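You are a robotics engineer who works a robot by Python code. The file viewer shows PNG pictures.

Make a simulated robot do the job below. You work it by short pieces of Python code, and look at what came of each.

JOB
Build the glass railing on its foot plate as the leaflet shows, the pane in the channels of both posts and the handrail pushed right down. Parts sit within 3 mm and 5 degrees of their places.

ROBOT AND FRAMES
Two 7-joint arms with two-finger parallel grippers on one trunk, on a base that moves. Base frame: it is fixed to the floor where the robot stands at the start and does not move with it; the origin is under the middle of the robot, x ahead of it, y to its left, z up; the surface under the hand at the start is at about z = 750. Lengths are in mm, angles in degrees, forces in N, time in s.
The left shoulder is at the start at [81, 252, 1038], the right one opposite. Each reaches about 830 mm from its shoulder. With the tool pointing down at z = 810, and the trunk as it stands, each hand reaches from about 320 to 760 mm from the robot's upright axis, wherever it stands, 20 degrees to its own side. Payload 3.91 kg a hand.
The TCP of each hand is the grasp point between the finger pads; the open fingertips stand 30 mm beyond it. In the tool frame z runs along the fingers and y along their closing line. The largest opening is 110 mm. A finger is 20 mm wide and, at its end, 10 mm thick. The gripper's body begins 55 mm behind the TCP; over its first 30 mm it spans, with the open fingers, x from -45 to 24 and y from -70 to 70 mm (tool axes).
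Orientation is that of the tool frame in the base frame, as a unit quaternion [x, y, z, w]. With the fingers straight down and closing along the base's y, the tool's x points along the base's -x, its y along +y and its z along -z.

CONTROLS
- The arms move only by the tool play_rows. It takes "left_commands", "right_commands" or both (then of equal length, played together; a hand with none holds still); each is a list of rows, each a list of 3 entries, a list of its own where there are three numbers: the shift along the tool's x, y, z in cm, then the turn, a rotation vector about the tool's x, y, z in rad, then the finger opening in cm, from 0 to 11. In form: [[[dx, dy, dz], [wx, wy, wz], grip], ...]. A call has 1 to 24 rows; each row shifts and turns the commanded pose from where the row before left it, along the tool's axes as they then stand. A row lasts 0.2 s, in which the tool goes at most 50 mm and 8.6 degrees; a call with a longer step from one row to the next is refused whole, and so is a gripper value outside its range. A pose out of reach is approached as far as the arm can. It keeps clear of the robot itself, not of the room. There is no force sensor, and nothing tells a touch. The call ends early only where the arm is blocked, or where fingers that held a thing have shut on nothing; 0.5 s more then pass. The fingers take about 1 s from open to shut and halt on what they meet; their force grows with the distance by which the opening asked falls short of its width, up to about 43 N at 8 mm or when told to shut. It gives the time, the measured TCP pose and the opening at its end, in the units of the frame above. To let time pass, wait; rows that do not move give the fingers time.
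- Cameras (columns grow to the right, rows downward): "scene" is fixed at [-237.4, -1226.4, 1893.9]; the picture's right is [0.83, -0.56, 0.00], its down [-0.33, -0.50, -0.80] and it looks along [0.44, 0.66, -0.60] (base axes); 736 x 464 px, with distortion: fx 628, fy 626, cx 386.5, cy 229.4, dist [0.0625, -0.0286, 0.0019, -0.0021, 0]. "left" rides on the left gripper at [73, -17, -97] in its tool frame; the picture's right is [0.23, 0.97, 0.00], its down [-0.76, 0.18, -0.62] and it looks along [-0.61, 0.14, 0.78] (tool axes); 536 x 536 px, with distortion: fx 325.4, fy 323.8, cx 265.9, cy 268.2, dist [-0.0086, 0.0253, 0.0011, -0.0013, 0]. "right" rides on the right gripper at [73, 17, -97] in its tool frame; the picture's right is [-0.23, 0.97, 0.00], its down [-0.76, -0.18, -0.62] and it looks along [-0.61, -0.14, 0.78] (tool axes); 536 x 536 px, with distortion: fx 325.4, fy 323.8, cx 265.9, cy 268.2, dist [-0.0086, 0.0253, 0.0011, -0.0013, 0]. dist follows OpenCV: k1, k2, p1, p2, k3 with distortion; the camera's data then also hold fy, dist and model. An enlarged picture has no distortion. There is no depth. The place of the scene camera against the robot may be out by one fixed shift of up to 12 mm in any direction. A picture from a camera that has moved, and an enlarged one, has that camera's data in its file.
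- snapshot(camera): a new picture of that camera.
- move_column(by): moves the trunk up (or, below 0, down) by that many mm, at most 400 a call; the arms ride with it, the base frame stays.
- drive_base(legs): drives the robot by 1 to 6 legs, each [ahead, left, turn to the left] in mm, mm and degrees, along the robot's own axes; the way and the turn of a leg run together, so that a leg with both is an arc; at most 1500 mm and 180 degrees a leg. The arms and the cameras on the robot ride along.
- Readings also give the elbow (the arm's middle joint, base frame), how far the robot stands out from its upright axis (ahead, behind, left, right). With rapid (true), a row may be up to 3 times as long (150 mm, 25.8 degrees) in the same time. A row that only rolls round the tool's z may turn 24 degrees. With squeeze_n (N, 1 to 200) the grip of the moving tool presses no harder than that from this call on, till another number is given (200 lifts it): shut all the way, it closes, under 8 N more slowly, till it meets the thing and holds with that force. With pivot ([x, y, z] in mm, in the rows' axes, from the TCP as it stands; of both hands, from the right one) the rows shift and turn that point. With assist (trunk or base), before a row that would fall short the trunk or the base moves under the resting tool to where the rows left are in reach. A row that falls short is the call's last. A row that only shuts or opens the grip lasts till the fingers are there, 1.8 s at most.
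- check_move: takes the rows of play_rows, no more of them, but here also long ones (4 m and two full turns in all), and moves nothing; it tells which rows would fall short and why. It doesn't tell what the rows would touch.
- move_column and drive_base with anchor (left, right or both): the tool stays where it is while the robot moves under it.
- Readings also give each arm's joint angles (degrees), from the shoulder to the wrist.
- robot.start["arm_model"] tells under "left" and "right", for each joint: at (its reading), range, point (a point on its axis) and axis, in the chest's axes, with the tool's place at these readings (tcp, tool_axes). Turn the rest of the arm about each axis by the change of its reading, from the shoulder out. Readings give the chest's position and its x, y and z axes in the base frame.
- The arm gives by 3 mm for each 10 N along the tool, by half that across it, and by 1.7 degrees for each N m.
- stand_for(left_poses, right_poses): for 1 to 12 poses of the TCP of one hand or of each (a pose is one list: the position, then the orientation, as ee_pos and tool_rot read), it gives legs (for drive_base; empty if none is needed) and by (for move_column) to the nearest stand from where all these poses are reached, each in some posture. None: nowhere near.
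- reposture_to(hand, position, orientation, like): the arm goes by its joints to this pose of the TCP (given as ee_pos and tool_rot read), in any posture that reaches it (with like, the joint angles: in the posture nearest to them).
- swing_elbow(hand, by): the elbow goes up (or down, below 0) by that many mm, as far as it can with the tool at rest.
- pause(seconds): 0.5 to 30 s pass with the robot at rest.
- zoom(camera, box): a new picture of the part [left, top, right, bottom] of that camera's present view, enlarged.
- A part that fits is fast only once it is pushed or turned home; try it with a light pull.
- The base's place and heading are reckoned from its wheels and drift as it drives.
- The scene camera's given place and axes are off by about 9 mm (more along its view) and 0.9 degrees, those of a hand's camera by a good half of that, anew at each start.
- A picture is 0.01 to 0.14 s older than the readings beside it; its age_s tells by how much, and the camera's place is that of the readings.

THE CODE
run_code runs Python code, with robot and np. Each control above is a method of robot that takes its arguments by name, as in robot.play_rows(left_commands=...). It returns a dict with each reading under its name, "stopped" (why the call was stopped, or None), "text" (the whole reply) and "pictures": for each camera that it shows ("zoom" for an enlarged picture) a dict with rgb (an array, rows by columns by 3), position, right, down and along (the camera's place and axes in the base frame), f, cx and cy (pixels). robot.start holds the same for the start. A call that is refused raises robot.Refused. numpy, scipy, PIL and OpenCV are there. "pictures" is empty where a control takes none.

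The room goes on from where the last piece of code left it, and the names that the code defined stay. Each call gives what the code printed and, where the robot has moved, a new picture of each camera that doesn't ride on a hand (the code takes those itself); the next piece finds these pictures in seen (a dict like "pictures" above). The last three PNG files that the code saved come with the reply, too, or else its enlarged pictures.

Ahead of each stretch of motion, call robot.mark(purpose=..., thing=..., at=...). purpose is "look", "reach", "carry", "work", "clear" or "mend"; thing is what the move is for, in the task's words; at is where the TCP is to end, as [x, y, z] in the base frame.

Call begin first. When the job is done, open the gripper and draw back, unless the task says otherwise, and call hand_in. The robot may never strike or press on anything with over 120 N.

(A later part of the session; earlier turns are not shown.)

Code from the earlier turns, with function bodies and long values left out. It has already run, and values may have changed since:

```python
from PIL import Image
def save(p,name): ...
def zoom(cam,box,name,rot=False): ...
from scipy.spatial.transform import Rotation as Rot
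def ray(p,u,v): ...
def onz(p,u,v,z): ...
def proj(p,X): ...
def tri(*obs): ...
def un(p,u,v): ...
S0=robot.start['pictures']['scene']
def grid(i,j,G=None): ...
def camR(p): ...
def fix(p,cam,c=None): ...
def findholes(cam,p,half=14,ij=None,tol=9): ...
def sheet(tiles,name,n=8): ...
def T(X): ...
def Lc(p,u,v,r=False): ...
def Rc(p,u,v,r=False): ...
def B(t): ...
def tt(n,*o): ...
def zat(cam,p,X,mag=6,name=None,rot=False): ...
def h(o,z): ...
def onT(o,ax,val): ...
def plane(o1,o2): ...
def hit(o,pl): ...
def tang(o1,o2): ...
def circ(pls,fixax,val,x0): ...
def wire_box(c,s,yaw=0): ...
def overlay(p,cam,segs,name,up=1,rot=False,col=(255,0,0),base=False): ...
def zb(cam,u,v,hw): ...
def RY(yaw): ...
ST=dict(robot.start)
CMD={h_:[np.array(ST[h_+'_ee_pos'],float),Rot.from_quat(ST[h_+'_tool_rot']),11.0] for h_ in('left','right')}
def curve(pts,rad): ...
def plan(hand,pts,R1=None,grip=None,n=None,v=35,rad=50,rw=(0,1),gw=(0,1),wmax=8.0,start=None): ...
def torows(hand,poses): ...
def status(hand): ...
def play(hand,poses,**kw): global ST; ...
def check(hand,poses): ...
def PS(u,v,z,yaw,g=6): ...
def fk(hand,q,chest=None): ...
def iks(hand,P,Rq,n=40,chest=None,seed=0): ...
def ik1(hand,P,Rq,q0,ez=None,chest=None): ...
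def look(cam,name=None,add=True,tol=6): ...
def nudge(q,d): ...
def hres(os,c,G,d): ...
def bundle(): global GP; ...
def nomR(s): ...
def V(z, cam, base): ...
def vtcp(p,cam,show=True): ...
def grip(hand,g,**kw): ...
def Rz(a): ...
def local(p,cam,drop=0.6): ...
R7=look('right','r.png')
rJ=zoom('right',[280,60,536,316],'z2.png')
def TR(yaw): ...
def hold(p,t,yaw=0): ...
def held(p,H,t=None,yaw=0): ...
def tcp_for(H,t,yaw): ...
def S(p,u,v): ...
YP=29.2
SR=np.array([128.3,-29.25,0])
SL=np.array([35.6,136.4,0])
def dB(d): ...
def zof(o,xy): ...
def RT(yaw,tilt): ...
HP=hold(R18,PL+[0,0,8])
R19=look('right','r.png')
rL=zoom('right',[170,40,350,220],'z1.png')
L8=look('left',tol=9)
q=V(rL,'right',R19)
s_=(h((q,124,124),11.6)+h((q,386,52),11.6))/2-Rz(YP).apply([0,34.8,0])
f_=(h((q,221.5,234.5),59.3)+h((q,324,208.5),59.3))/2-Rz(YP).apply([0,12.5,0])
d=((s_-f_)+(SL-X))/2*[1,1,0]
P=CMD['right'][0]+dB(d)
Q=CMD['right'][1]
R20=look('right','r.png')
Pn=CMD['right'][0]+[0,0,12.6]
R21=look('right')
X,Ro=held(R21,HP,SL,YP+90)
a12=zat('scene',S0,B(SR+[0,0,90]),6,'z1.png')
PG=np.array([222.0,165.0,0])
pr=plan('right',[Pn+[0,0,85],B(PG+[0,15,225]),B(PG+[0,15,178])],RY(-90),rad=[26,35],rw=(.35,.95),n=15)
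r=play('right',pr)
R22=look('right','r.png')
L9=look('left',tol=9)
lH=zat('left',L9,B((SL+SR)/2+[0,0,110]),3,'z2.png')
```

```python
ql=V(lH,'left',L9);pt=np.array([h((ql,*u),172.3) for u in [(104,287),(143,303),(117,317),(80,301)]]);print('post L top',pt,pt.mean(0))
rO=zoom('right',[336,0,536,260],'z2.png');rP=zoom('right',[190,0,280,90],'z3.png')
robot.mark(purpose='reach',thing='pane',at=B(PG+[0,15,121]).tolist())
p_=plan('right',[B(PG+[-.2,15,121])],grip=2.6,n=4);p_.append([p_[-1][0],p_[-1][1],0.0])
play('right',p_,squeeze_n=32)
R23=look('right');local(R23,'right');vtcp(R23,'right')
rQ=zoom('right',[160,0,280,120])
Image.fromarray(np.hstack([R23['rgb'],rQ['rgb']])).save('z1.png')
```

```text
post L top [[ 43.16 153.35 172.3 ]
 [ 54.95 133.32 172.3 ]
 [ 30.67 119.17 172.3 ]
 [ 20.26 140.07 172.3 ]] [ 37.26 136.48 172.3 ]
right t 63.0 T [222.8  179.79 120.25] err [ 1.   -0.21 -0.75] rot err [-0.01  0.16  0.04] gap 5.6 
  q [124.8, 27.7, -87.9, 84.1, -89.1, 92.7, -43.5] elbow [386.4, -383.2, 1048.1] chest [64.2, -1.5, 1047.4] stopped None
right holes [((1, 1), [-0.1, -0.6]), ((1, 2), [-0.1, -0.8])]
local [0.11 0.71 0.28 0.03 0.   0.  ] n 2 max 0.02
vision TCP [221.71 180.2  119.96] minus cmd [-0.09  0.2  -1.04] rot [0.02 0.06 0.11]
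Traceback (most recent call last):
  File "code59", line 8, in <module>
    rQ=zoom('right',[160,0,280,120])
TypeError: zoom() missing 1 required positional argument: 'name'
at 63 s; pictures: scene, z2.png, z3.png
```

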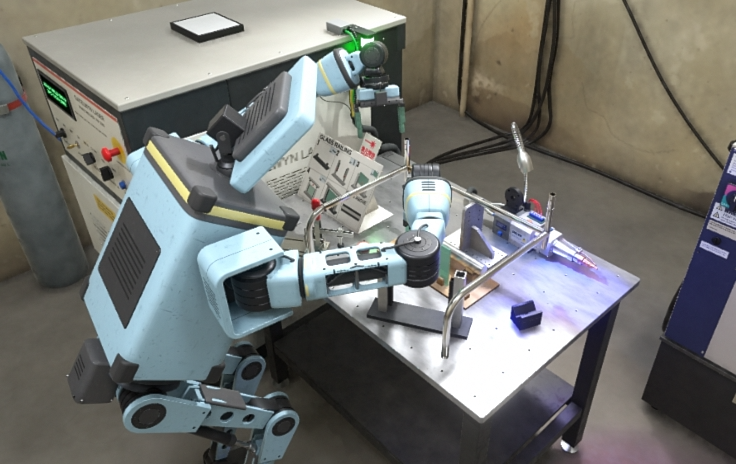

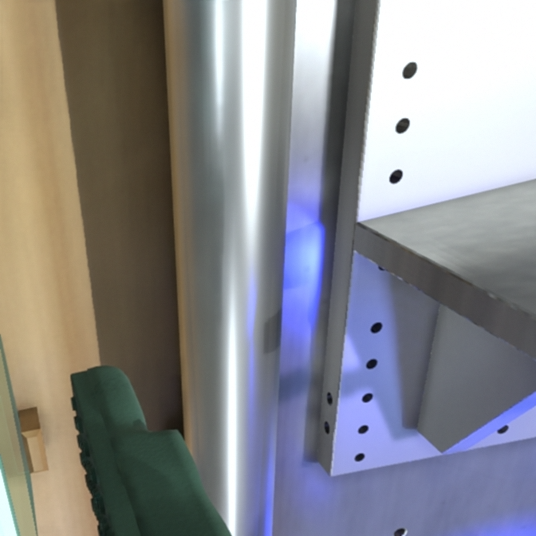

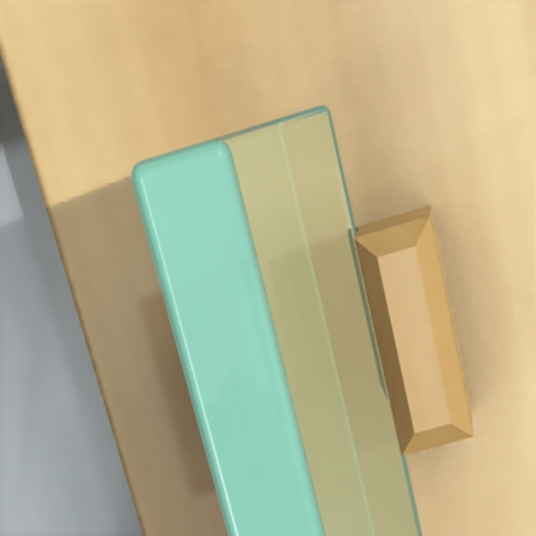

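```python
rQ=zoom('right',[160,0,280,120],'tmp.png')
q=V(rP,'right',R22);print('pane before grip: top',h((q,132,166),133),h((q,229,137),133),'bottom',h((q,329,104),8))
HG=hold(R23,PG+[0,0,8]);print(HG[0])
PC=(SL+SR)/2;up=Rz(YP).apply([1,0,0]);vp=Rz(YP).apply([0,1,0])
P1,Q1=tcp_for(HG,PC+1.6*up+[0,0,179.5],YP+0.9);print(T(P1))
P0=CMD['right'][0]
p_=plan('right',[P0+[0,0,185],P1+[0,0,22],P1],Q1,rad=[120,20],rw=(.25,.92),n=17)
for Pq,Qq,g in p_[6:]:
    print([T(Pq+Qq.apply(HG[0]+HG[1]@np.array([0,s*81,0]))).round(0).tolist() for s in(1,-1)])
t_=robot.check_move(right_commands=torows('right',p_))['text'];print(t_)
if 'every row' in t_:
    robot.mark(purpose='carry',thing='pane',at=(P1-[0,0,137]).tolist())
    r=play('right',p_);print([l for l in r['text'].split('\n') if 'reach' in l])
    R24=look('right');local(R24,'right');vtcp(R24,'right');X,Ro=held(R24,HG,PC,YP)
    rR=zoom('right',[160,0,280,120],'tmp.png')
    Image.fromarray(np.hstack([R24['rgb'],rQ['rgb'],rR['rgb']])).save('z1.png')
    L10=look('left',tol=9);local(L10,'left');lH=zat('left',L10,B(PC+[0,0,165]),3,'z2.png')
    a14=zat('scene',S0,B(SR+[0,0,170]),10,'z3.png')
```

```text
pane before grip: top [218.84 246.4  133.  ] [224.66 246.4  133.  ] bottom [224.68 246.17   8.  ]
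[-15.27   0.37 111.95]
[ 75.47  67.36 291.46]
[[209.0, 239.0, 140.0], [222.0, 78.0, 140.0]]
[[195.0, 231.0, 164.0], [218.0, 71.0, 164.0]]
[[175.0, 219.0, 183.0], [208.0, 60.0, 183.0]]
[[152.0, 203.0, 194.0], [194.0, 46.0, 194.0]]
[[127.0, 185.0, 198.0], [179.0, 32.0, 198.0]]
[[101.0, 167.0, 199.0], [163.0, 17.0, 199.0]]
[[76.0, 149.0, 200.0], [147.0, 3.0, 200.0]]
[[56.0, 134.0, 200.0], [133.0, -8.0, 200.0]]
[[45.0, 126.0, 192.0], [125.0, -15.0, 192.0]]
[[43.0, 124.0, 183.0], [124.0, -16.0, 183.0]]
[[43.0, 124.0, 179.0], [124.0, -16.0, 180.0]]
every row is in reach
right t 66.7 T [ 75.86  67.29 290.75] err [ 0.39 -0.07 -0.72] rot err [-0.3   0.08 -0.38] gap 5.6 
  q [146.3, 54.4, -84.3, 107.9, -69.3, 108.6, -72.3] elbow [277.9, -509.0, 1122.7] chest [64.5, -1.5, 1046.8] stopped None
[]
right holes [((0, -2), [-1.3, 0.3]), ((0, -1), [-1.2, 0.2]), ((0, 0), [-1.1, 0.2]), ((0, 1), [-1.1, 0.3]), ((1, 1), [-1.2, -0.1]), ((3, -1), [-1.5, -0.3]), ((4, -1), [-1.7, -0.1]), ((4, 0), [-1.6, -0.2]), ((5, -1), [-1.7, -0.0])]
local [ 1.01  0.16  0.41  0.01 -0.01  0.05] n 9 max 0.27
vision TCP [ 75.91  66.95 290.61] minus cmd [ 0.44 -0.42 -0.86] rot [-0.21  0.05 -0.3 ]
held at [ 83.56  53.51 178.68] euler [-0.13  0.17  0.6 ] ('off in plate axes', array([  1.37,  -0.84, 178.68]))
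left holes [((0, -2), [-0.7, -1.8]), ((0, -1), [-0.6, -1.4]), ((0, 0), [-0.6, -1.4]), ((0, 2), [-0.4, -1.6]), ((1, -2), [-0.9, -1.7]), ((1, 1), [-0.8, -1.7]), ((1, 2), [-0.7, -1.6]), ((1, 4), [-0.7, -2.0]), ((2, -2), [-1.0, -1.5]), ((2, -1), [-1.1, -1.4]), ((2, 4), [-1.0, -1.9]), ((3, 4), [-1.3, -1.9]), ((4, -2), [-1.1, -1.9]), ((4, -1), [-0.3, -4.2]), ((4, 0), [4.0, -10.5]), ((4, 4), [-1.6, -1.8]), ((5, 0), [-1.6, -1.2]), ((5, 1), [-2.0, -1.6]), ((5, 2), [-1.7, -1.4]), ((5, 3), [-1.7, -1.5]), ((6, -2), [-1.2, -1.9])]
local [ 1.3   1.91  1.42  0.08  0.03 -0.03] n 18 max 0.16
at 67 s; pictures: scene, z1.png, z2.png, z3.png
```

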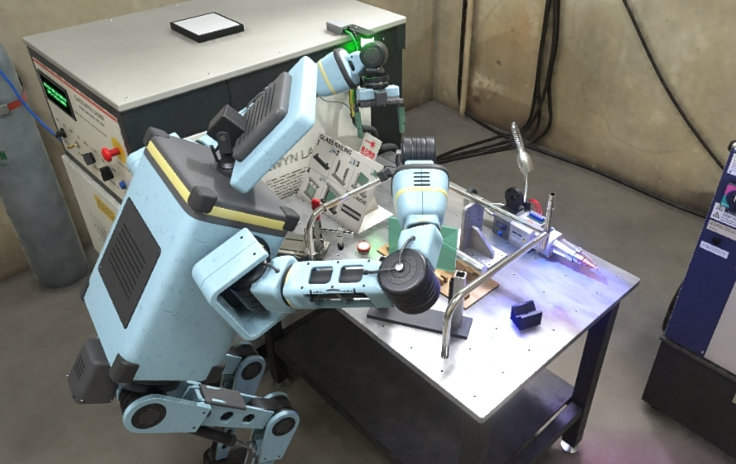

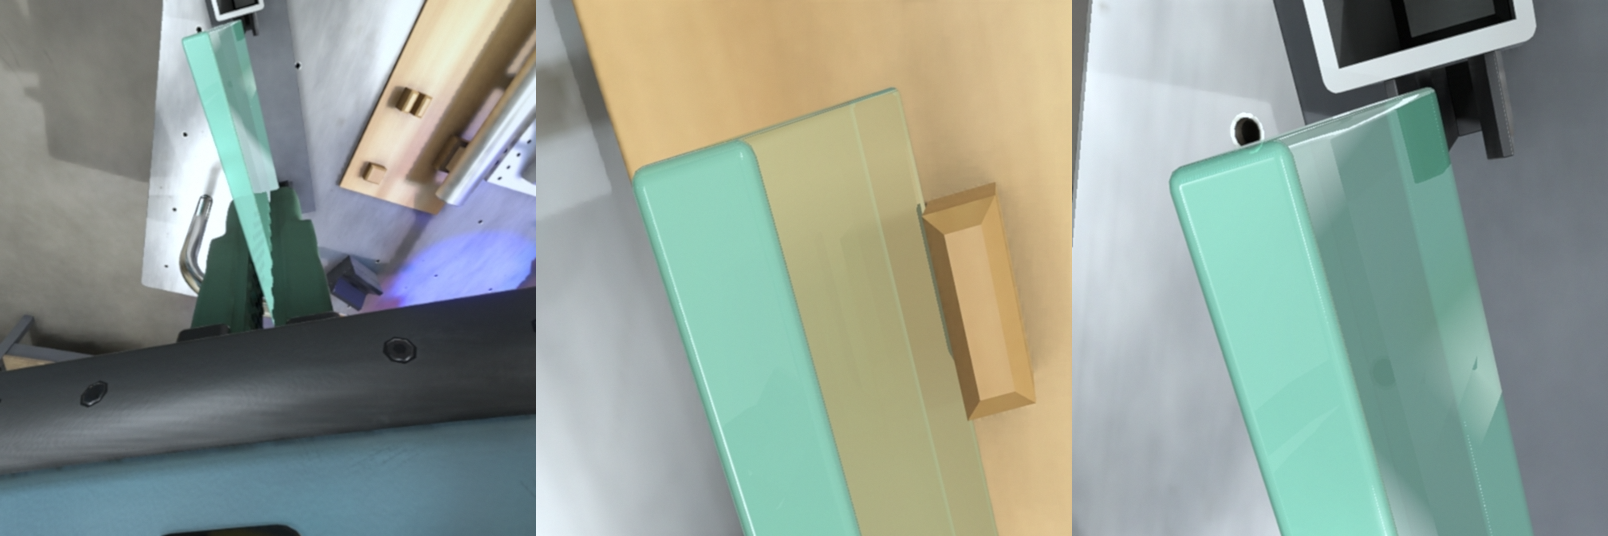

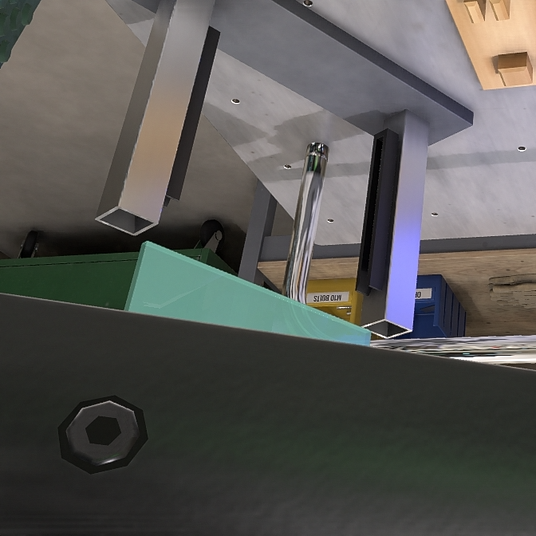

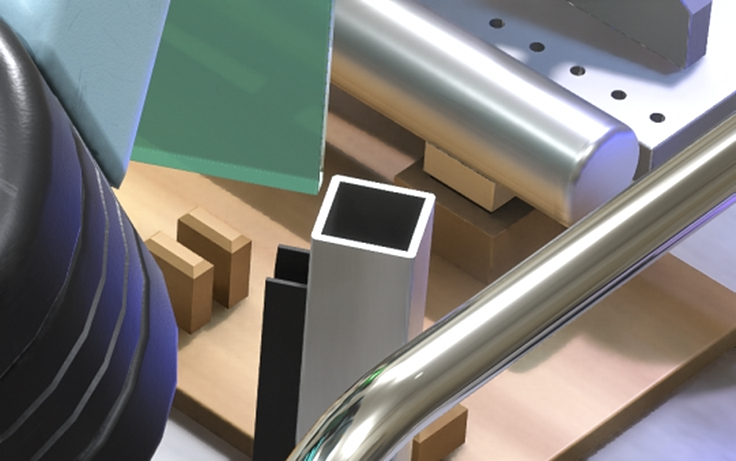

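```python
def PA(t): return Rz(-YP).apply(np.array(t)-PC)
q=V(rR,'right',R24);ql=V(lH,'left',L10)
print('L post face',PA(h((q,255,95),172.3)),PA(h((q,465,35),172.3)),'inner',PA(h((q,265,68),172.3)),PA(h((q,444,19),172.3)),'pane corner',PA(h((q,362,87),178.7)))
print('L channel wall tip',PA(h((q,441,155),154)))
print('R post',[PA(h(S(a14,*u),172.3)) for u in [(334,175),(435,193),(415,258),(310,236)]],'pane corner',PA(h(S(a14,318,194),178.7)))
print(PA(tt('R post near-left',S(a14,310,236),(ql,362,327))),PA(tt('R post far-right',S(a14,435,193),(ql,413,331))))
print(PA(tt('L post far-right',(q,465,35),(ql,159,225))),PA(tt('pane L far',(q,362,87),(ql,148,240))))
print('model pane corners',[PA(X+Ro@np.array([0,s*81.15,0])) for s in (1,-1)])
```

```text
L post face [ -9.69  82.17 172.3 ] [ 15.37  82.17 172.3 ] inner [ -7.8   84.29 172.3 ] [ 13.35  84.07 172.3 ] pane corner [  3.05  80.21 178.7 ]
L channel wall tip [  9.66  71.13 154.  ]
R post [array([ 15.42, -82.68, 172.3 ]), array([  16.02, -107.17,  172.3 ]), array([  -8.7 , -107.56,  172.3 ]), array([ -8.24, -82.17, 172.3 ])] pane corner [ -0.15 -81.9  178.7 ]
R post near-left base [ 513.01 -360.35  921.8 ] T [115.34 -22.75 172.85] [0.9, 0.9]
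R post far-right base [ 546.52 -364.67  922.03] T [147.61 -32.74 173.08] [0.1, 0.1]
[ -8.09 -82.91 172.85] [  15.21 -107.38  173.08]
L post far-right base [ 427.36 -217.46  922.81] T [ 55.42 132.7  173.86] [0.2, 0.2]
pane L far base [ 418.99 -226.74  927.39] T [ 45.59 124.99 178.44] [0.1, 0.1]
[ 15.44  82.02 173.86] [  3.1   80.08 178.44]
model pane corners [array([  0.53,  80.3 , 178.49]), array([  2.21, -81.99, 178.87])]
at 67 s; pictures: none, as the robot has not moved
```

```python
def shift_about(hand,H,d,dyaw=0,drot=None):
    P,Qc,g=CMD[hand];X=P+Qc.apply(H[0]);Qn=(Rz(dyaw) if drot is None else drot)*Qc
    return X+dB(Rz(YP).apply(d))-Qn.apply(H[0]),Qn
P,Q=shift_about('right',HG,[1.4,0.65,0],-0.45)
robot.mark(purpose='carry',thing='pane',at=(P-[0,0,136]).tolist())
play('right',[[P-[0,0,z],Q,0] for z in (1.5,4,9,14)])
R25=look('right');local(R25,'right');vtcp(R25,'right');X,Ro=held(R25,HG,PC,YP)
cs=[PA(X+Ro@np.array([0,s*81.15,0])) for s in (1,-1)];print(cs)
if X[2]<166.5 and all(1.2<c[0]<4.5 for c in cs):
    play('right',[[P-[0,0,z],Q,0] for z in (18,24,30,36,41)])
    R25=look('right');local(R25,'right');vtcp(R25,'right');X,Ro=held(R25,HG,PC,YP)
rR=zoom('right',[160,0,280,120],'z1.png')
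lH=zat('left',L10,B(PC+[0,0,150]),3,'z2.png')
a14=zat('scene',S0,B(SR+[0,0,160]),10,'z3.png')
```

```text
right t 68.0 T [ 77.32  66.94 277.65] err [ 0.84 -1.74  0.18] rot err [-0.2   0.03  0.07] gap 5.6 
  q [144.8, 54.8, -84.6, 109.2, -70.4, 107.2, -71.9] elbow [279.8, -508.6, 1117.9] chest [64.5, -1.6, 1046.8] stopped None
right holes [((0, -2), [-0.7, 1.0]), ((0, -1), [-0.8, 1.0]), ((0, 0), [-0.9, 0.9]), ((0, 1), [-1.3, 1.5]), ((1, 1), [-1.1, 0.9]), ((3, -1), [-0.9, 1.0]), ((4, -1), [-0.8, 1.3]), ((4, 0), [-0.9, 1.3])]
local [ 1.41 -0.53  0.11 -0.02  0.03 -0.07] n 7 max 0.15
vision TCP [ 76.52  68.82 277.27] minus cmd [ 0.04  0.15 -0.19] rot [-0.24  0.    0.14]
held at [ 84.24  55.31 165.36] euler [-0.18  0.16  0.59] ('off in plate axes', array([  2.84,   0.4 , 165.36]))
[array([  2.01,  81.54, 165.1 ]), array([  3.67, -80.75, 165.62])]
right t 69.3 T [ 77.03  67.6  249.55] err [ 0.55 -1.08 -0.92] rot err [-0.36  0.23 -0.03] gap 5.6 
  q [141.9, 56.0, -85.3, 111.7, -72.8, 104.6, -71.4] elbow [278.6, -515.6, 1105.9] chest [64.6, -1.5, 1046.8] stopped None
right holes [((0, -2), [-0.2, 0.1]), ((0, -1), [-0.2, -0.0]), ((0, 0), [-0.2, 0.1]), ((1, 1), [-0.3, 0.1]), ((3, -1), [-0.4, 0.3]), ((4, -1), [-0.3, 0.9]), ((4, 0), [-0.5, 0.5])]
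local [ 0.05 -0.03 -0.07 -0.   -0.05 -0.04] n 7 max 0.39
vision TCP [ 76.91  68.77 250.26] minus cmd [ 0.43  0.09 -0.2 ] rot [-0.13  0.16 -0.01]
held at [ 84.32  55.5  138.3 ] euler [0.   0.21 0.44] ('off in plate axes', array([  3.01,   0.53, 138.3 ]))
at 69 s; pictures: scene, z1.png, z2.png, z3.png
```

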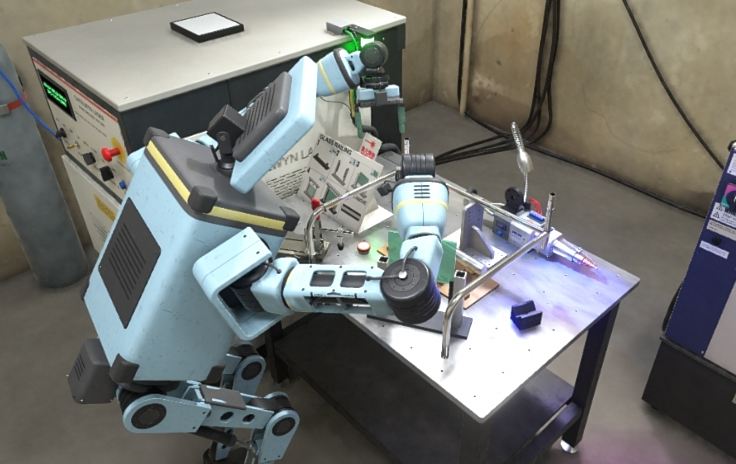

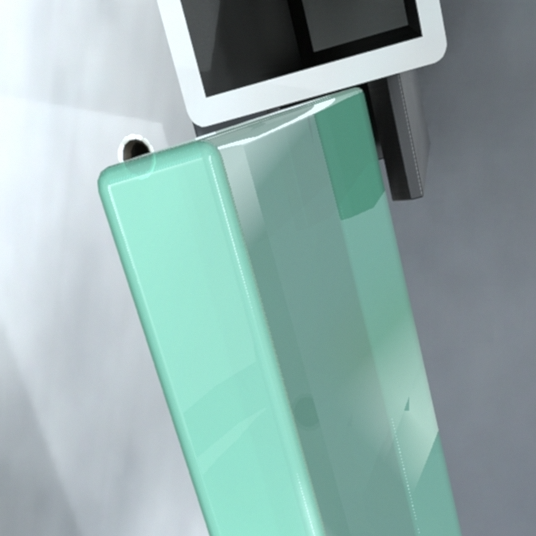

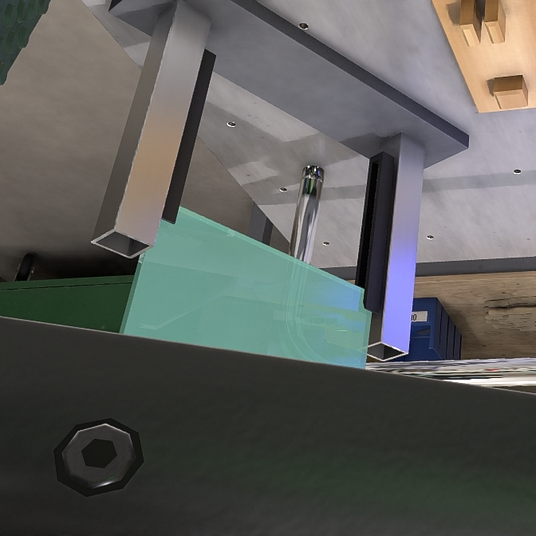

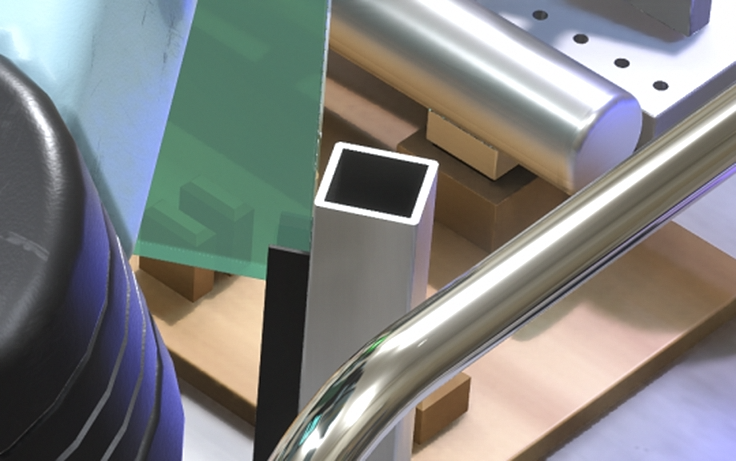

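```python
P2,Q2=shift_about('right',HG,[-2.9,-0.7,-101.5],-0.4)
robot.mark(purpose='carry',thing='pane',at=P2.tolist())
play('right',plan('right',[P2],Q2,n=10))
R26=look('right','r.png');local(R26,'right');Pv,_=vtcp(R26,'right');X,Ro=held(R26,HG,PC,YP)
lH=zat('left',L10,B(PC+[0,0,100]),3,'z2.png')
a14=zat('scene',S0,B(SR+[0,0,100]),6,'z3.png')
```

```text
right t 71.8 T [ 74.29  66.45 150.45] err [-0.09 -0.25  1.48] rot err [-0.09 -0.02 -0.04] gap 5.6 
  q [132.4, 59.5, -90.7, 118.0, -82.9, 93.9, -70.6] elbow [272.7, -526.4, 1064.5] chest [63.5, -0.6, 1047.5] stopped None
right holes [((0, -2), [-0.6, -1.0]), ((0, -1), [-0.6, -0.5]), ((0, 0), [-0.4, -0.2]), ((0, 1), [-0.2, -0.3]), ((1, 1), [-0.3, -0.1])]
local [ 0.11 -0.37  0.14  0.13 -0.02  0.05] n 5 max 0.24
vision TCP [ 74.55  67.26 150.18] minus cmd [0.17 0.56 1.21] rot [-0.    0.11 -0.05]
held at [82.01 54.17 38.2 ] euler [0.07 0.09 0.  ] ('off in plate axes', array([ 0.34,  0.49, 38.2 ]))
at 72 s; pictures: scene, r.png, z2.png, z3.png
```

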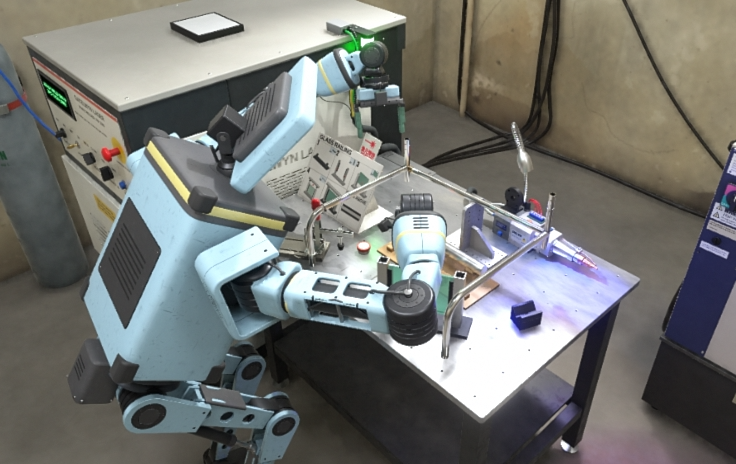

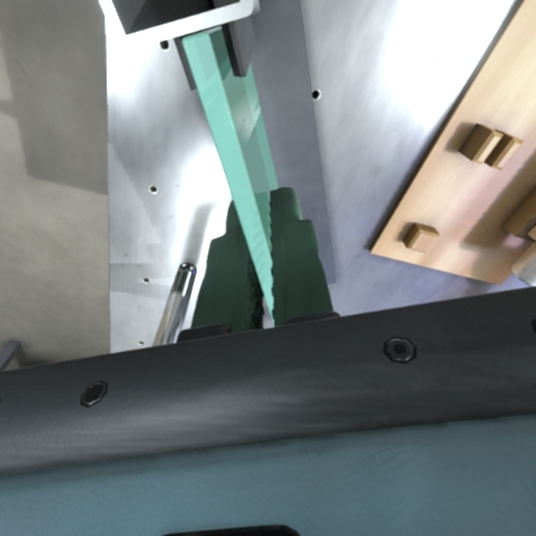

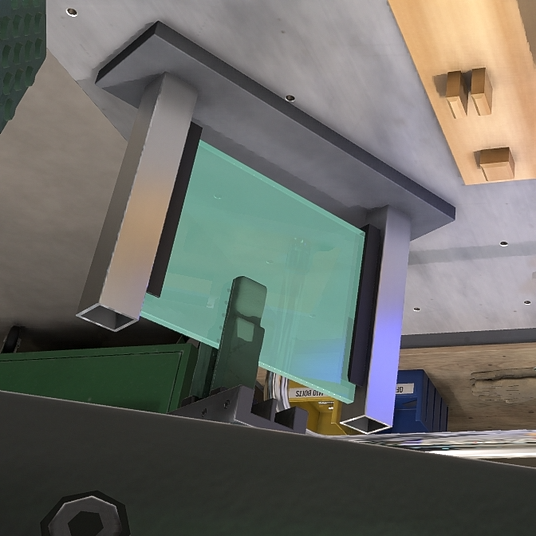

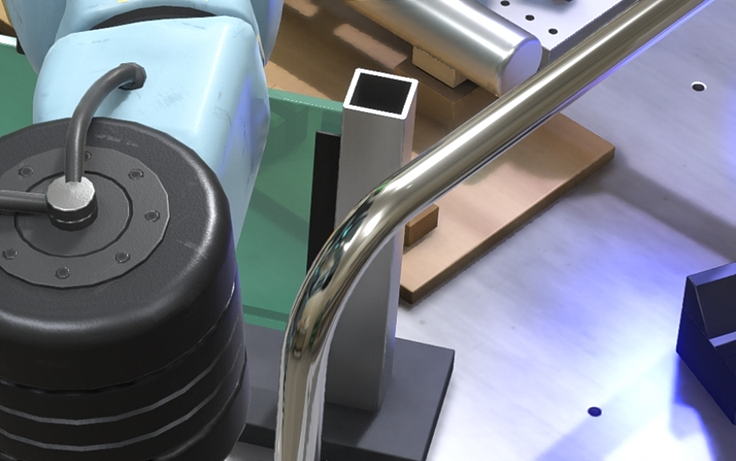

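```python
robot.mark(purpose='work',thing='pane',at=P2.tolist())
play('right',[[P2-[0,0,z],Q2,0] for z in (1.5,3)])
R27=look('right');local(R27,'right');Pv,_=vtcp(R27,'right');X,Ro=held(R27,HG,PC,YP)
L11=look('left',tol=9);local(L11,'left');lI=zat('left',L11,B([301,200,45]),3.2,'z1.png')
sR=zat('scene',S0,B([301,70,40]),10,'z2.png');sS=zat('scene',S0,B([301,250,40]),10,'z3.png')
```

```text
right t 72.5 T [ 74.52  66.61 150.45] err [ 0.14 -0.09  4.48] rot err [-0.2   0.03 -0.04] gap 5.6 
  q [132.3, 59.4, -90.7, 117.8, -82.9, 94.0, -70.6] elbow [272.7, -526.4, 1064.5] chest [63.2, -0.5, 1047.5] stopped None
right holes [((0, -2), [-0.6, -1.0]), ((0, -1), [-0.5, -0.5]), ((0, 0), [-0.4, -0.2]), ((0, 1), [-0.1, -0.3]), ((1, 1), [-0.3, -0.0])]
local [ 0.09 -0.42  0.2   0.14 -0.03  0.04] n 5 max 0.33
vision TCP [ 74.75  67.39 150.17] minus cmd [0.36 0.68 4.2 ] rot [-0.06  0.17 -0.04]
held at [82.06 54.2  38.19] euler [0.06 0.17 0.01] ('off in plate axes', array([ 0.4 ,  0.49, 38.19]))
left holes [((0, 2), [-0.5, -1.5]), ((1, -2), [-0.9, -1.4]), ((1, 1), [-0.9, -1.6]), ((1, 2), [-0.8, -1.5]), ((1, 4), [-0.7, -2.0]), ((2, -2), [-1.0, -1.7]), ((2, -1), [-1.1, -1.4]), ((2, 4), [-1.0, -1.9]), ((3, -1), [-1.1, -1.7]), ((3, 4), [-1.3, -1.9]), ((4, -2), [-1.4, -1.6]), ((4, 0), [3.7, -10.9]), ((4, 4), [-1.6, -1.8]), ((5, 0), [-1.6, -1.2]), ((5, 1), [-2.0, -1.5]), ((5, 2), [-1.7, -1.4]), ((5, 3), [-1.7, -1.5]), ((6, -2), [-1.2, -1.8])]
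local [ 1.24  1.95  1.31  0.07  0.02 -0.02] n 17 max 0.55
at 72 s; pictures: scene, z1.png, z2.png, z3.png
```

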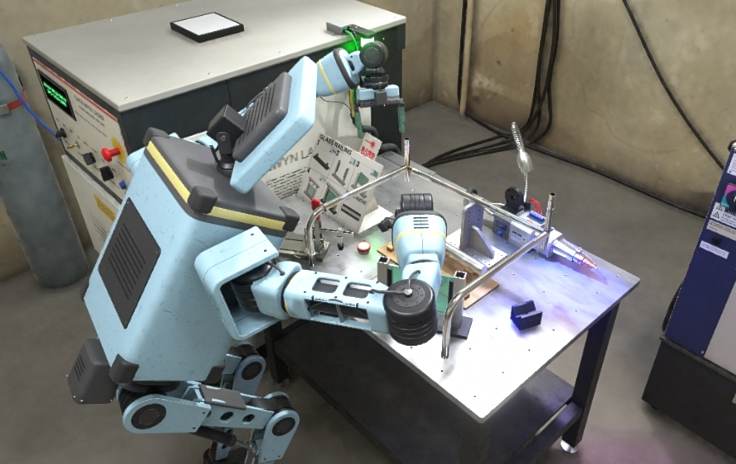

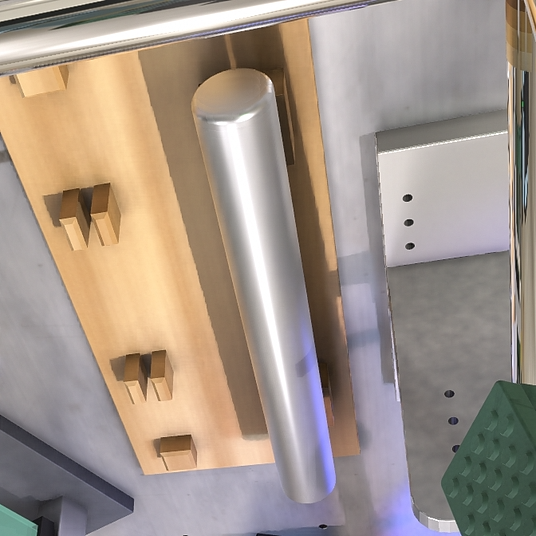

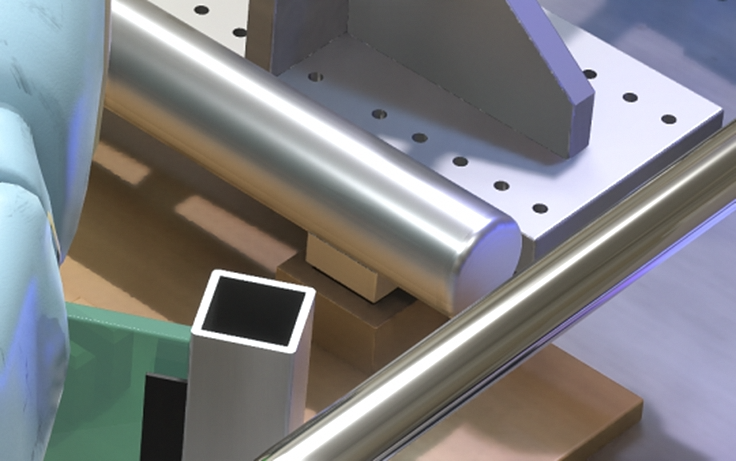

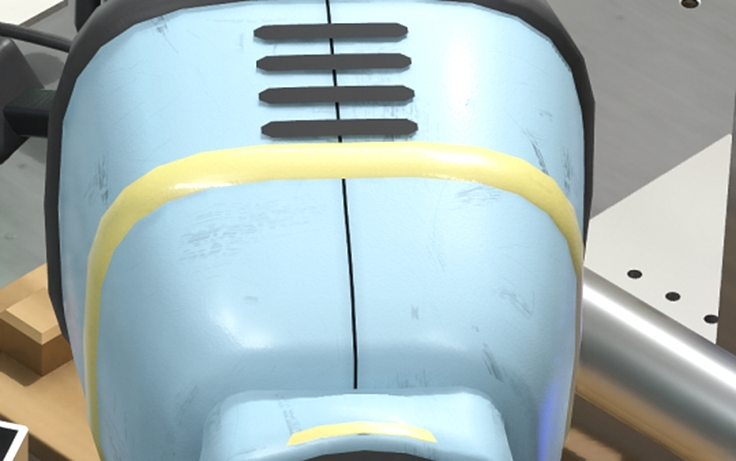

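```python
ql=V(lI,'left',L11);qo=V(rO,'right',R22);q2=V(rJ,'right',R7)
pls=[tang((ql,193,115),(ql,281,480)),tang((ql,275,95),(ql,335,480)),tang((qo,163,0),(qo,184,420)),tang((qo,297,0),(qo,274,530)),tang(S(sR,150,2),S(sR,490,204)),tang(S(sR,108,103),S(sR,445,312)),tang((q2,200,253),(q2,530,182)),tang((q2,230,327),(q2,430,287))]
c,e=circ(pls,1,150,[300,50,16]);print('handrail u,z,r',c,e)
print('ends',onT(S(sR,487,268),0,c[0]),h((ql,233,93),c[1]))
print('collar R',onT(S(sR,307,262),0,c[0]-12.5),onT(S(sR,374,304),0,c[0]-12.5))
print('bracket',h((ql,386,267),12),onT((ql,413,515),1,163),onT((ql,450,522),1,163))
HR=np.array([c[0],165.2,c[1]])
AL=20
Qg=Rot.from_matrix(TR(0))*Rot.from_euler('y',-AL,degrees=True)*Rot.from_matrix(TR(0)).inv()*RY(-90);tz=Qg.apply([0,0,1]);print('tool z in table',TR(0).T@tz)
Pg=B(HR)-12*tz
for nm,x in dict(body_far=[0,71,-55],body_far2=[0,80,-90],body_near=[0,-71,-55],tip_near=[0,-37,30],tip_far=[0,37,30],step_far=[0,45,8]).items(): print(nm,T(Pg+Qg.apply(x)))
Pn=P2+[0,0,1.2]
st=[Pn,Q2,3.0]
pr=plan('right',[Pn+[0,0,85],Pg-tz*190,Pg-tz*52],Qg,grip=5.4,rad=[35,60],rw=(.25,.85),gw=(.3,1),n=17,start=st)
q_=np.array(ST['right_joint angles'])
for P_,Q_,g in pr[3::2]:
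    q_,e=ik1('right',P_,Q_,q_,ez=1030);pts=fk('right',q_)[2];print(T(P_).round(0),q_.round(0),'elbow',T(pts[3]).round(0),'wrist',T(pts[5]).round(0))
check('right',[st]+pr+[[Pg,Qg,5.4]])
```

```text
handrail u,z,r [301.98  50.16  15.72] [-0.44  0.02  0.66  0.08 -0.28 -0.61  0.35  0.22]
ends [301.98  30.39  50.46] [302.74 299.59  50.16]
collar R [289.48  81.58  28.72] [289.48  57.41  28.46]
bracket [355.33 158.67  12.  ] [354.97 163.   160.03] [369.04 163.   164.76]
tool z in table [ 0.34  0.   -0.94]
body_far [345.78 165.2  137.4 ]
body_far2 [342.27 165.2  173.37]
body_near [212.34 165.2   88.84]
tip_near [273.36 165.2   20.59]
tip_far [342.9 165.2  45.9]
step_far [342.9  165.2   69.31]
[ 75.  67. 206.] [118.  55. -63. 115. -83. 111. -69.] elbow [-130. -133.  281.] wrist [ 75.  67. 396.]
[111.  90. 236.] [120.  47. -61. 107. -85. 115. -66.] elbow [ -89. -106.  287.] wrist [106.  88. 426.]
[162. 121. 238.] [119.  38. -59. 100. -93. 113. -61.] elbow [-53. -74. 281.] wrist [141. 118. 427.]
[213. 151. 233.] [ 120.   31.  -61.   93. -101.  108.  -56.] elbow [-26. -43. 281.] wrist [174. 147. 419.]
[250. 165. 191.] [ 121.   30.  -71.   90. -105.   96.  -49.] elbow [-22. -37. 281.] wrist [195. 163. 373.]
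[269. 165. 140.] [ 122.   31.  -82.   89. -107.   84.  -43.] elbow [-24. -39. 281.] wrist [205. 165. 319.]
[279. 165. 114.] [ 122.   30.  -87.   87. -106.   78.  -43.] elbow [-21. -35. 281.] wrist [214. 165. 292.]
every row is in reach
at 72 s; pictures: scene
```

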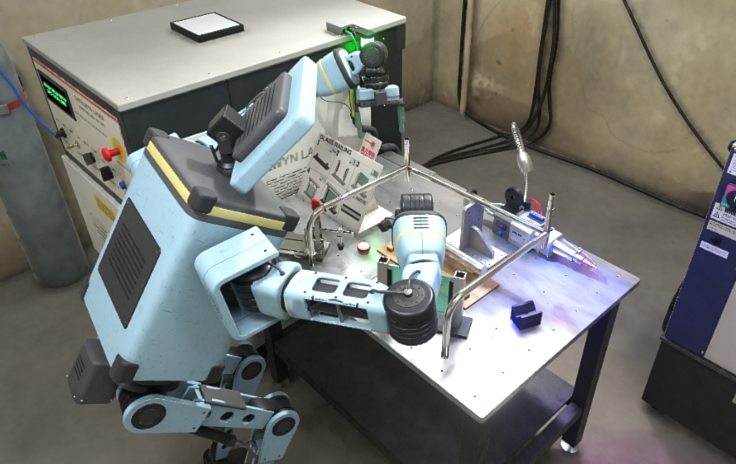

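```python
robot.mark(purpose='clear',thing='pane',at=(Pn+[0,0,70]).tolist())
play('right',[[Pn-[0,0,.5],Q2,0],[Pn-[0,0,.5],Q2,3.0]])
robot.mark(purpose='reach',thing='handrail',at=Pg.tolist())
r=play('right',pr,squeeze_n=200);print([l for l in r['text'].split('\n') if 'reach' in l],'elbow T',T(ST['right_elbow']))
R28=look('right','r.png');local(R28,'right');vtcp(R28,'right')
lH=zoom('left',[140,130,400,390],'z1.png',True)
a15=zat('scene',S0,B([150,80,130]),3.2,'z2.png')
```

```text
right t 73.1 T [ 74.3   65.33 147.45] err [-0.08 -1.37 -2.22] rot err [-0.25  0.19 -0.04] gap 29.8 
  q [132.2, 59.6, -90.8, 118.0, -83.0, 94.0, -70.6] elbow [275.4, -526.5, 1062.5] chest [63.5, -0.6, 1047.4] stopped None
right t 76.9 T [279.07 163.72 108.45] err [-1.01 -1.48 -1.85] rot err [-0.05  0.13  0.18] gap 53.7 
  q [127.5, 30.3, -95.7, 86.5, -101.2, 72.9, -41.4] elbow [381.4, -397.5, 1052.5] chest [64.6, -1.8, 1047.6] stopped None
[] elbow T [-20.69 -36.81 303.55]
right holes [((5, 0), [-1.4, 0.5])]
local [ 0.33  0.15  0.3  -0.01 -0.06  0.04] n 1 max 0.01
vision TCP [279.08 165.65 108.77] minus cmd [-1.01  0.45 -1.53] rot [-0.06  0.17  0.14]
at 77 s; pictures: scene, r.png, z1.png, z2.png
```

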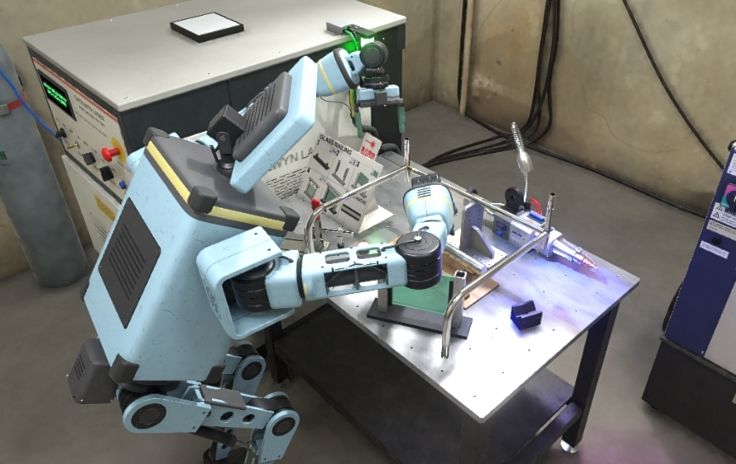

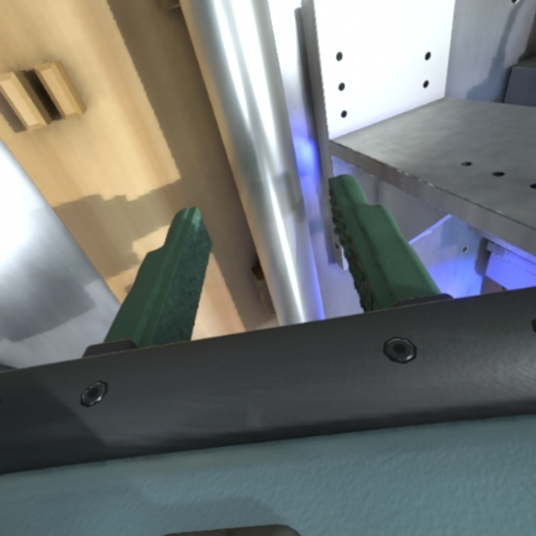

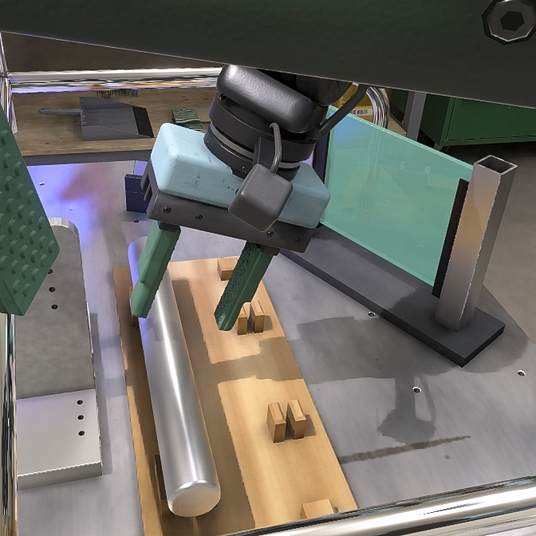

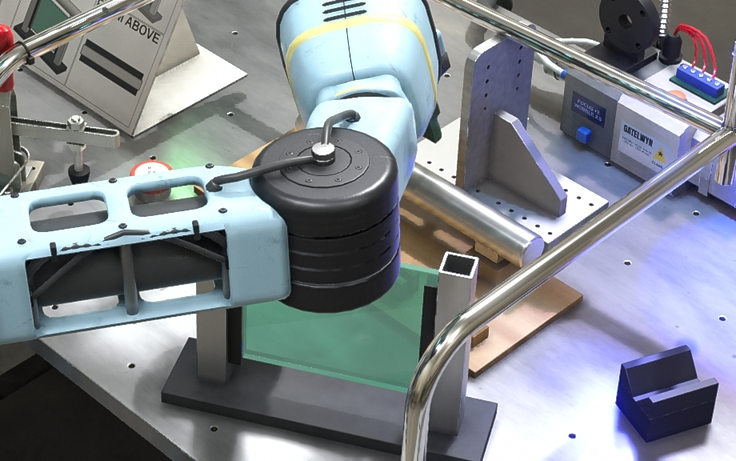

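```python
robot.mark(purpose='reach',thing='handrail',at=Pg.tolist())
p_=plan('right',[Pg+dB([.8,-.5,1.2])],n=5);p_.append([p_[-1][0],p_[-1][1],2.0])
r=play('right',p_);print('elbow T',T(ST['right_elbow']))
R29=look('right','r.png')
if R29['holes']: local(R29,'right')
vtcp(R29,'right')
L12=look('left',tol=9);local(L12,'left');lH=zoom('left',[140,130,400,390],'z1.png',True)
lI2=zat('left',L11,B([301,200,45]),3.2)
sR2=zat('scene',S0,B([301,70,40]),10,'z2.png')
rS=zoom('right',[0,0,536,536],'tmp.png');rT=zoom('right',[300,0,536,236],'tmp.png');rU=zoom('right',[0,0,236,236],'tmp.png')
save(R29,'r.png');Image.fromarray(lH['rgb']).rotate(180).save('z1.png');save(sR2,'z2.png')
```

```text
right t 78.8 T [298.51 163.99  61.05] err [-0.16 -0.71 -1.59] rot err [-0.05  0.13  0.18] gap 31.2 
  q [122.8, 27.4, -96.8, 80.2, -103.9, 68.5, -43.6] elbow [389.0, -377.9, 1028.9] chest [64.6, -1.9, 1047.6] stopped None
elbow T [ -9.85 -18.8  279.95]
right holes []
vision TCP [299.15 166.01  62.19] minus cmd [ 0.48  1.31 -0.45] rot [-0.13  0.12  0.1 ]
left holes [((0, 2), [-0.6, -1.7]), ((1, 2), [-0.7, -1.5]), ((1, 4), [-0.7, -2.0]), ((2, 4), [-1.0, -1.9]), ((3, 0), [4.8, -1.8]), ((3, 4), [-1.4, -1.8]), ((4, -2), [-1.2, -1.8]), ((4, -1), [-0.4, -4.7]), ((4, 0), [3.9, -11.0]), ((4, 4), [-1.6, -1.8]), ((5, 0), [-1.5, -1.3]), ((5, 1), [-2.0, -1.5]), ((5, 2), [-1.7, -1.4]), ((5, 3), [-1.8, -1.4]), ((6, -2), [-1.2, -1.7])]
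local [ 1.27  1.83  1.44  0.09  0.02 -0.03] n 12 max 0.57
at 79 s; pictures: scene, r.png, z1.png, z2.png
```

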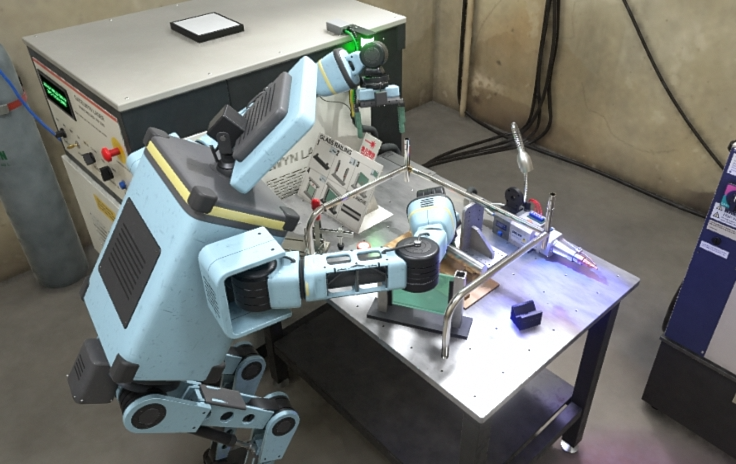

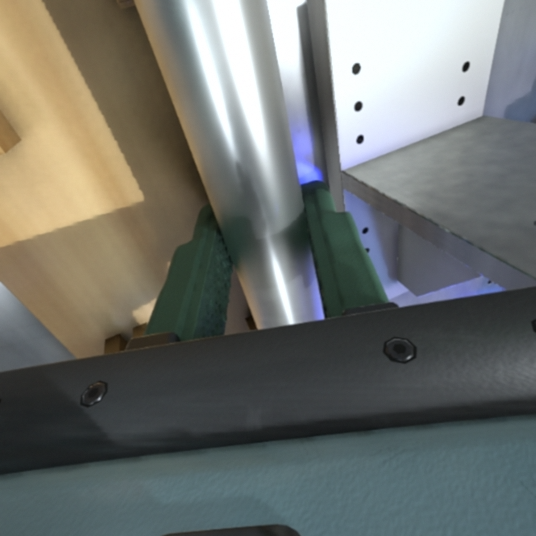

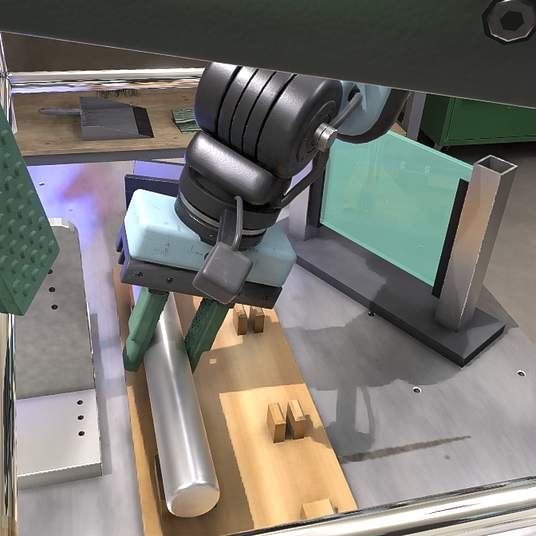

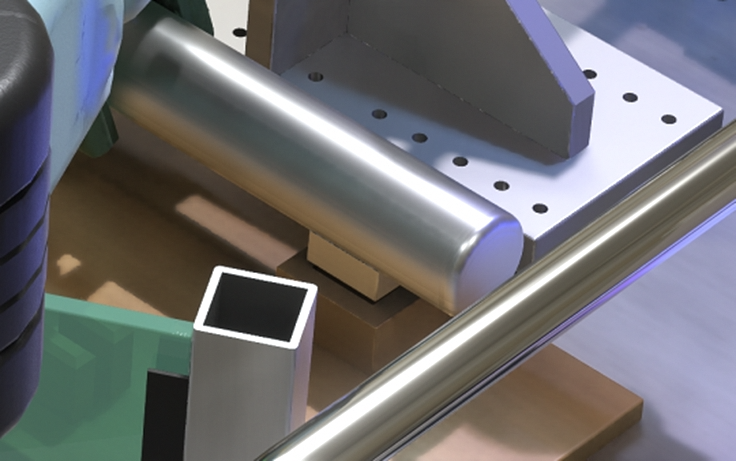

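```python
ql=V(lH,'left',L12)
pR=PA(np.mean([h(S(sR2,*u),172.6) for u in [(216,265),(318,284),(298,348),(192,327)]],0));pL=PA(np.mean([h((ql,535-u[0],535-u[1]),172.6) for u in [(472,164),(490,154),(518,165),(501,175)]],0));print('tops',pL,pR)
HH=hold(R29,[302.4,165.0,50.2]);print(HH[0])
ctr=PC+Rz(YP).apply([(pL[0]+pR[0])/2,0,0])
P1,Q1=tcp_for(HH,ctr+[0,0,223],YP);print(T(P1))
P0=CMD['right'][0]
p_=plan('right',[P0+dB([-.5,0,40]),P0+dB([-45,-15,195]),P1+[0,0,25],P1],Q1,rad=[15,75,22],rw=(.35,.93),n=21)
for Pq,Qq,g in p_[9:]:
    print([T(Pq+Qq.apply(HH[0]+HH[1]@np.array([0,s*95,-42]))).round(0).tolist() for s in(1,-1)])
t_=robot.check_move(right_commands=torows('right',p_+[[P1-[0,0,45],Q1,2]]))['text'];print(t_)
if 'every row' in t_:
    robot.mark(purpose='carry',thing='handrail',at=(P1-[0,0,29]).tolist())
    r=play('right',p_);print([l for l in r['text'].split('\n') if 'reach' in l])
    R30=look('right','r.png');local(R30,'right');vtcp(R30,'right');X,Ro=held(R30,HH,PC,YP)
    L13=look('left',tol=9);local(L13,'left');lJ=zat('left',L13,B(SL+[0,0,182]),7);lK=zat('left',L13,B(SR+[0,0,170]),7)
    Image.fromarray(np.hstack([lJ['rgb'],lK['rgb']])).save('z1.png')
    a16=zat('scene',S0,B(SR+[0,0,190]),10,'z2.png')
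```

```text
tops [  2.77  94.9  172.6 ] [  3.58 -94.96 172.6 ]
[-1.   -1.02 12.38]
[ 81.39  54.43 234.99]
[[244.0, 239.0, 182.0], [256.0, 49.0, 181.0]]
[[221.0, 229.0, 195.0], [243.0, 40.0, 195.0]]
[[194.0, 217.0, 203.0], [227.0, 30.0, 202.0]]
[[167.0, 204.0, 205.0], [210.0, 19.0, 204.0]]
[[140.0, 191.0, 205.0], [193.0, 8.0, 205.0]]
[[113.0, 177.0, 205.0], [176.0, -2.0, 205.0]]
[[86.0, 163.0, 206.0], [159.0, -12.0, 205.0]]
[[62.0, 151.0, 206.0], [145.0, -20.0, 206.0]]
[[46.0, 142.0, 201.0], [135.0, -26.0, 201.0]]
[[39.0, 138.0, 191.0], [131.0, -28.0, 191.0]]
[[38.0, 138.0, 183.0], [131.0, -28.0, 183.0]]
[[38.0, 138.0, 181.0], [131.0, -28.0, 181.0]]
every row is in reach
right t 83.3 T [ 82.46  53.86 233.85] err [ 1.06 -0.56 -1.14] rot err [-0.16  0.24 -0.27] gap 31.2 
  q [138.2, 69.0, -83.0, 121.2, -79.8, 85.8, -75.1] elbow [222.5, -552.6, 1076.3] chest [64.7, -2.0, 1047.5] stopped None
[]
right holes [((0, -2), [0.2, 2.1]), ((0, -1), [0.3, 1.6]), ((0, 0), [0.3, 1.2]), ((0, 1), [0.4, 0.7]), ((4, 0), [-1.1, 0.9]), ((5, -1), [-1.2, 1.1]), ((5, 0), [-1.2, 0.7])]
local [ 0.27 -0.62  1.51 -0.01  0.06  0.03] n 7 max 0.08
vision TCP [ 81.4   54.29 234.5 ] minus cmd [ 0.01 -0.13 -0.49] rot [-0.23  0.18 -0.16]
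held at [ 84.69  54.94 222.49] euler [-0.06  0.28 -0.16] ('off in plate axes', array([  3.06,  -0.14, 222.49]))
left holes [((0, 2), [-0.7, -1.7]), ((1, -2), [-1.0, -1.9]), ((1, 1), [-1.0, -1.9]), ((1, 2), [-0.9, -1.8]), ((1, 4), [-0.8, -2.1]), ((2, -2), [-1.1, -1.7]), ((2, -1), [-1.2, -1.7]), ((2, 4), [-1.1, -2.0]), ((3, -1), [-1.3, -1.8]), ((3, 4), [-1.4, -2.0]), ((4, -2), [-1.1, -2.3]), ((4, 0), [4.1, -11.1]), ((4, 4), [-1.6, -1.9]), ((5, 0), [-1.5, -1.6]), ((5, 1), [-2.1, -1.8]), ((5, 2), [-1.7, -1.6]), ((5, 3), [-1.7, -1.6]), ((6, -2), [-1.2, -2.3])]
local [ 1.31  1.99  1.2   0.08  0.03 -0.03] n 16 max 0.19
at 83 s; pictures: scene, r.png, z1.png, z2.png
```

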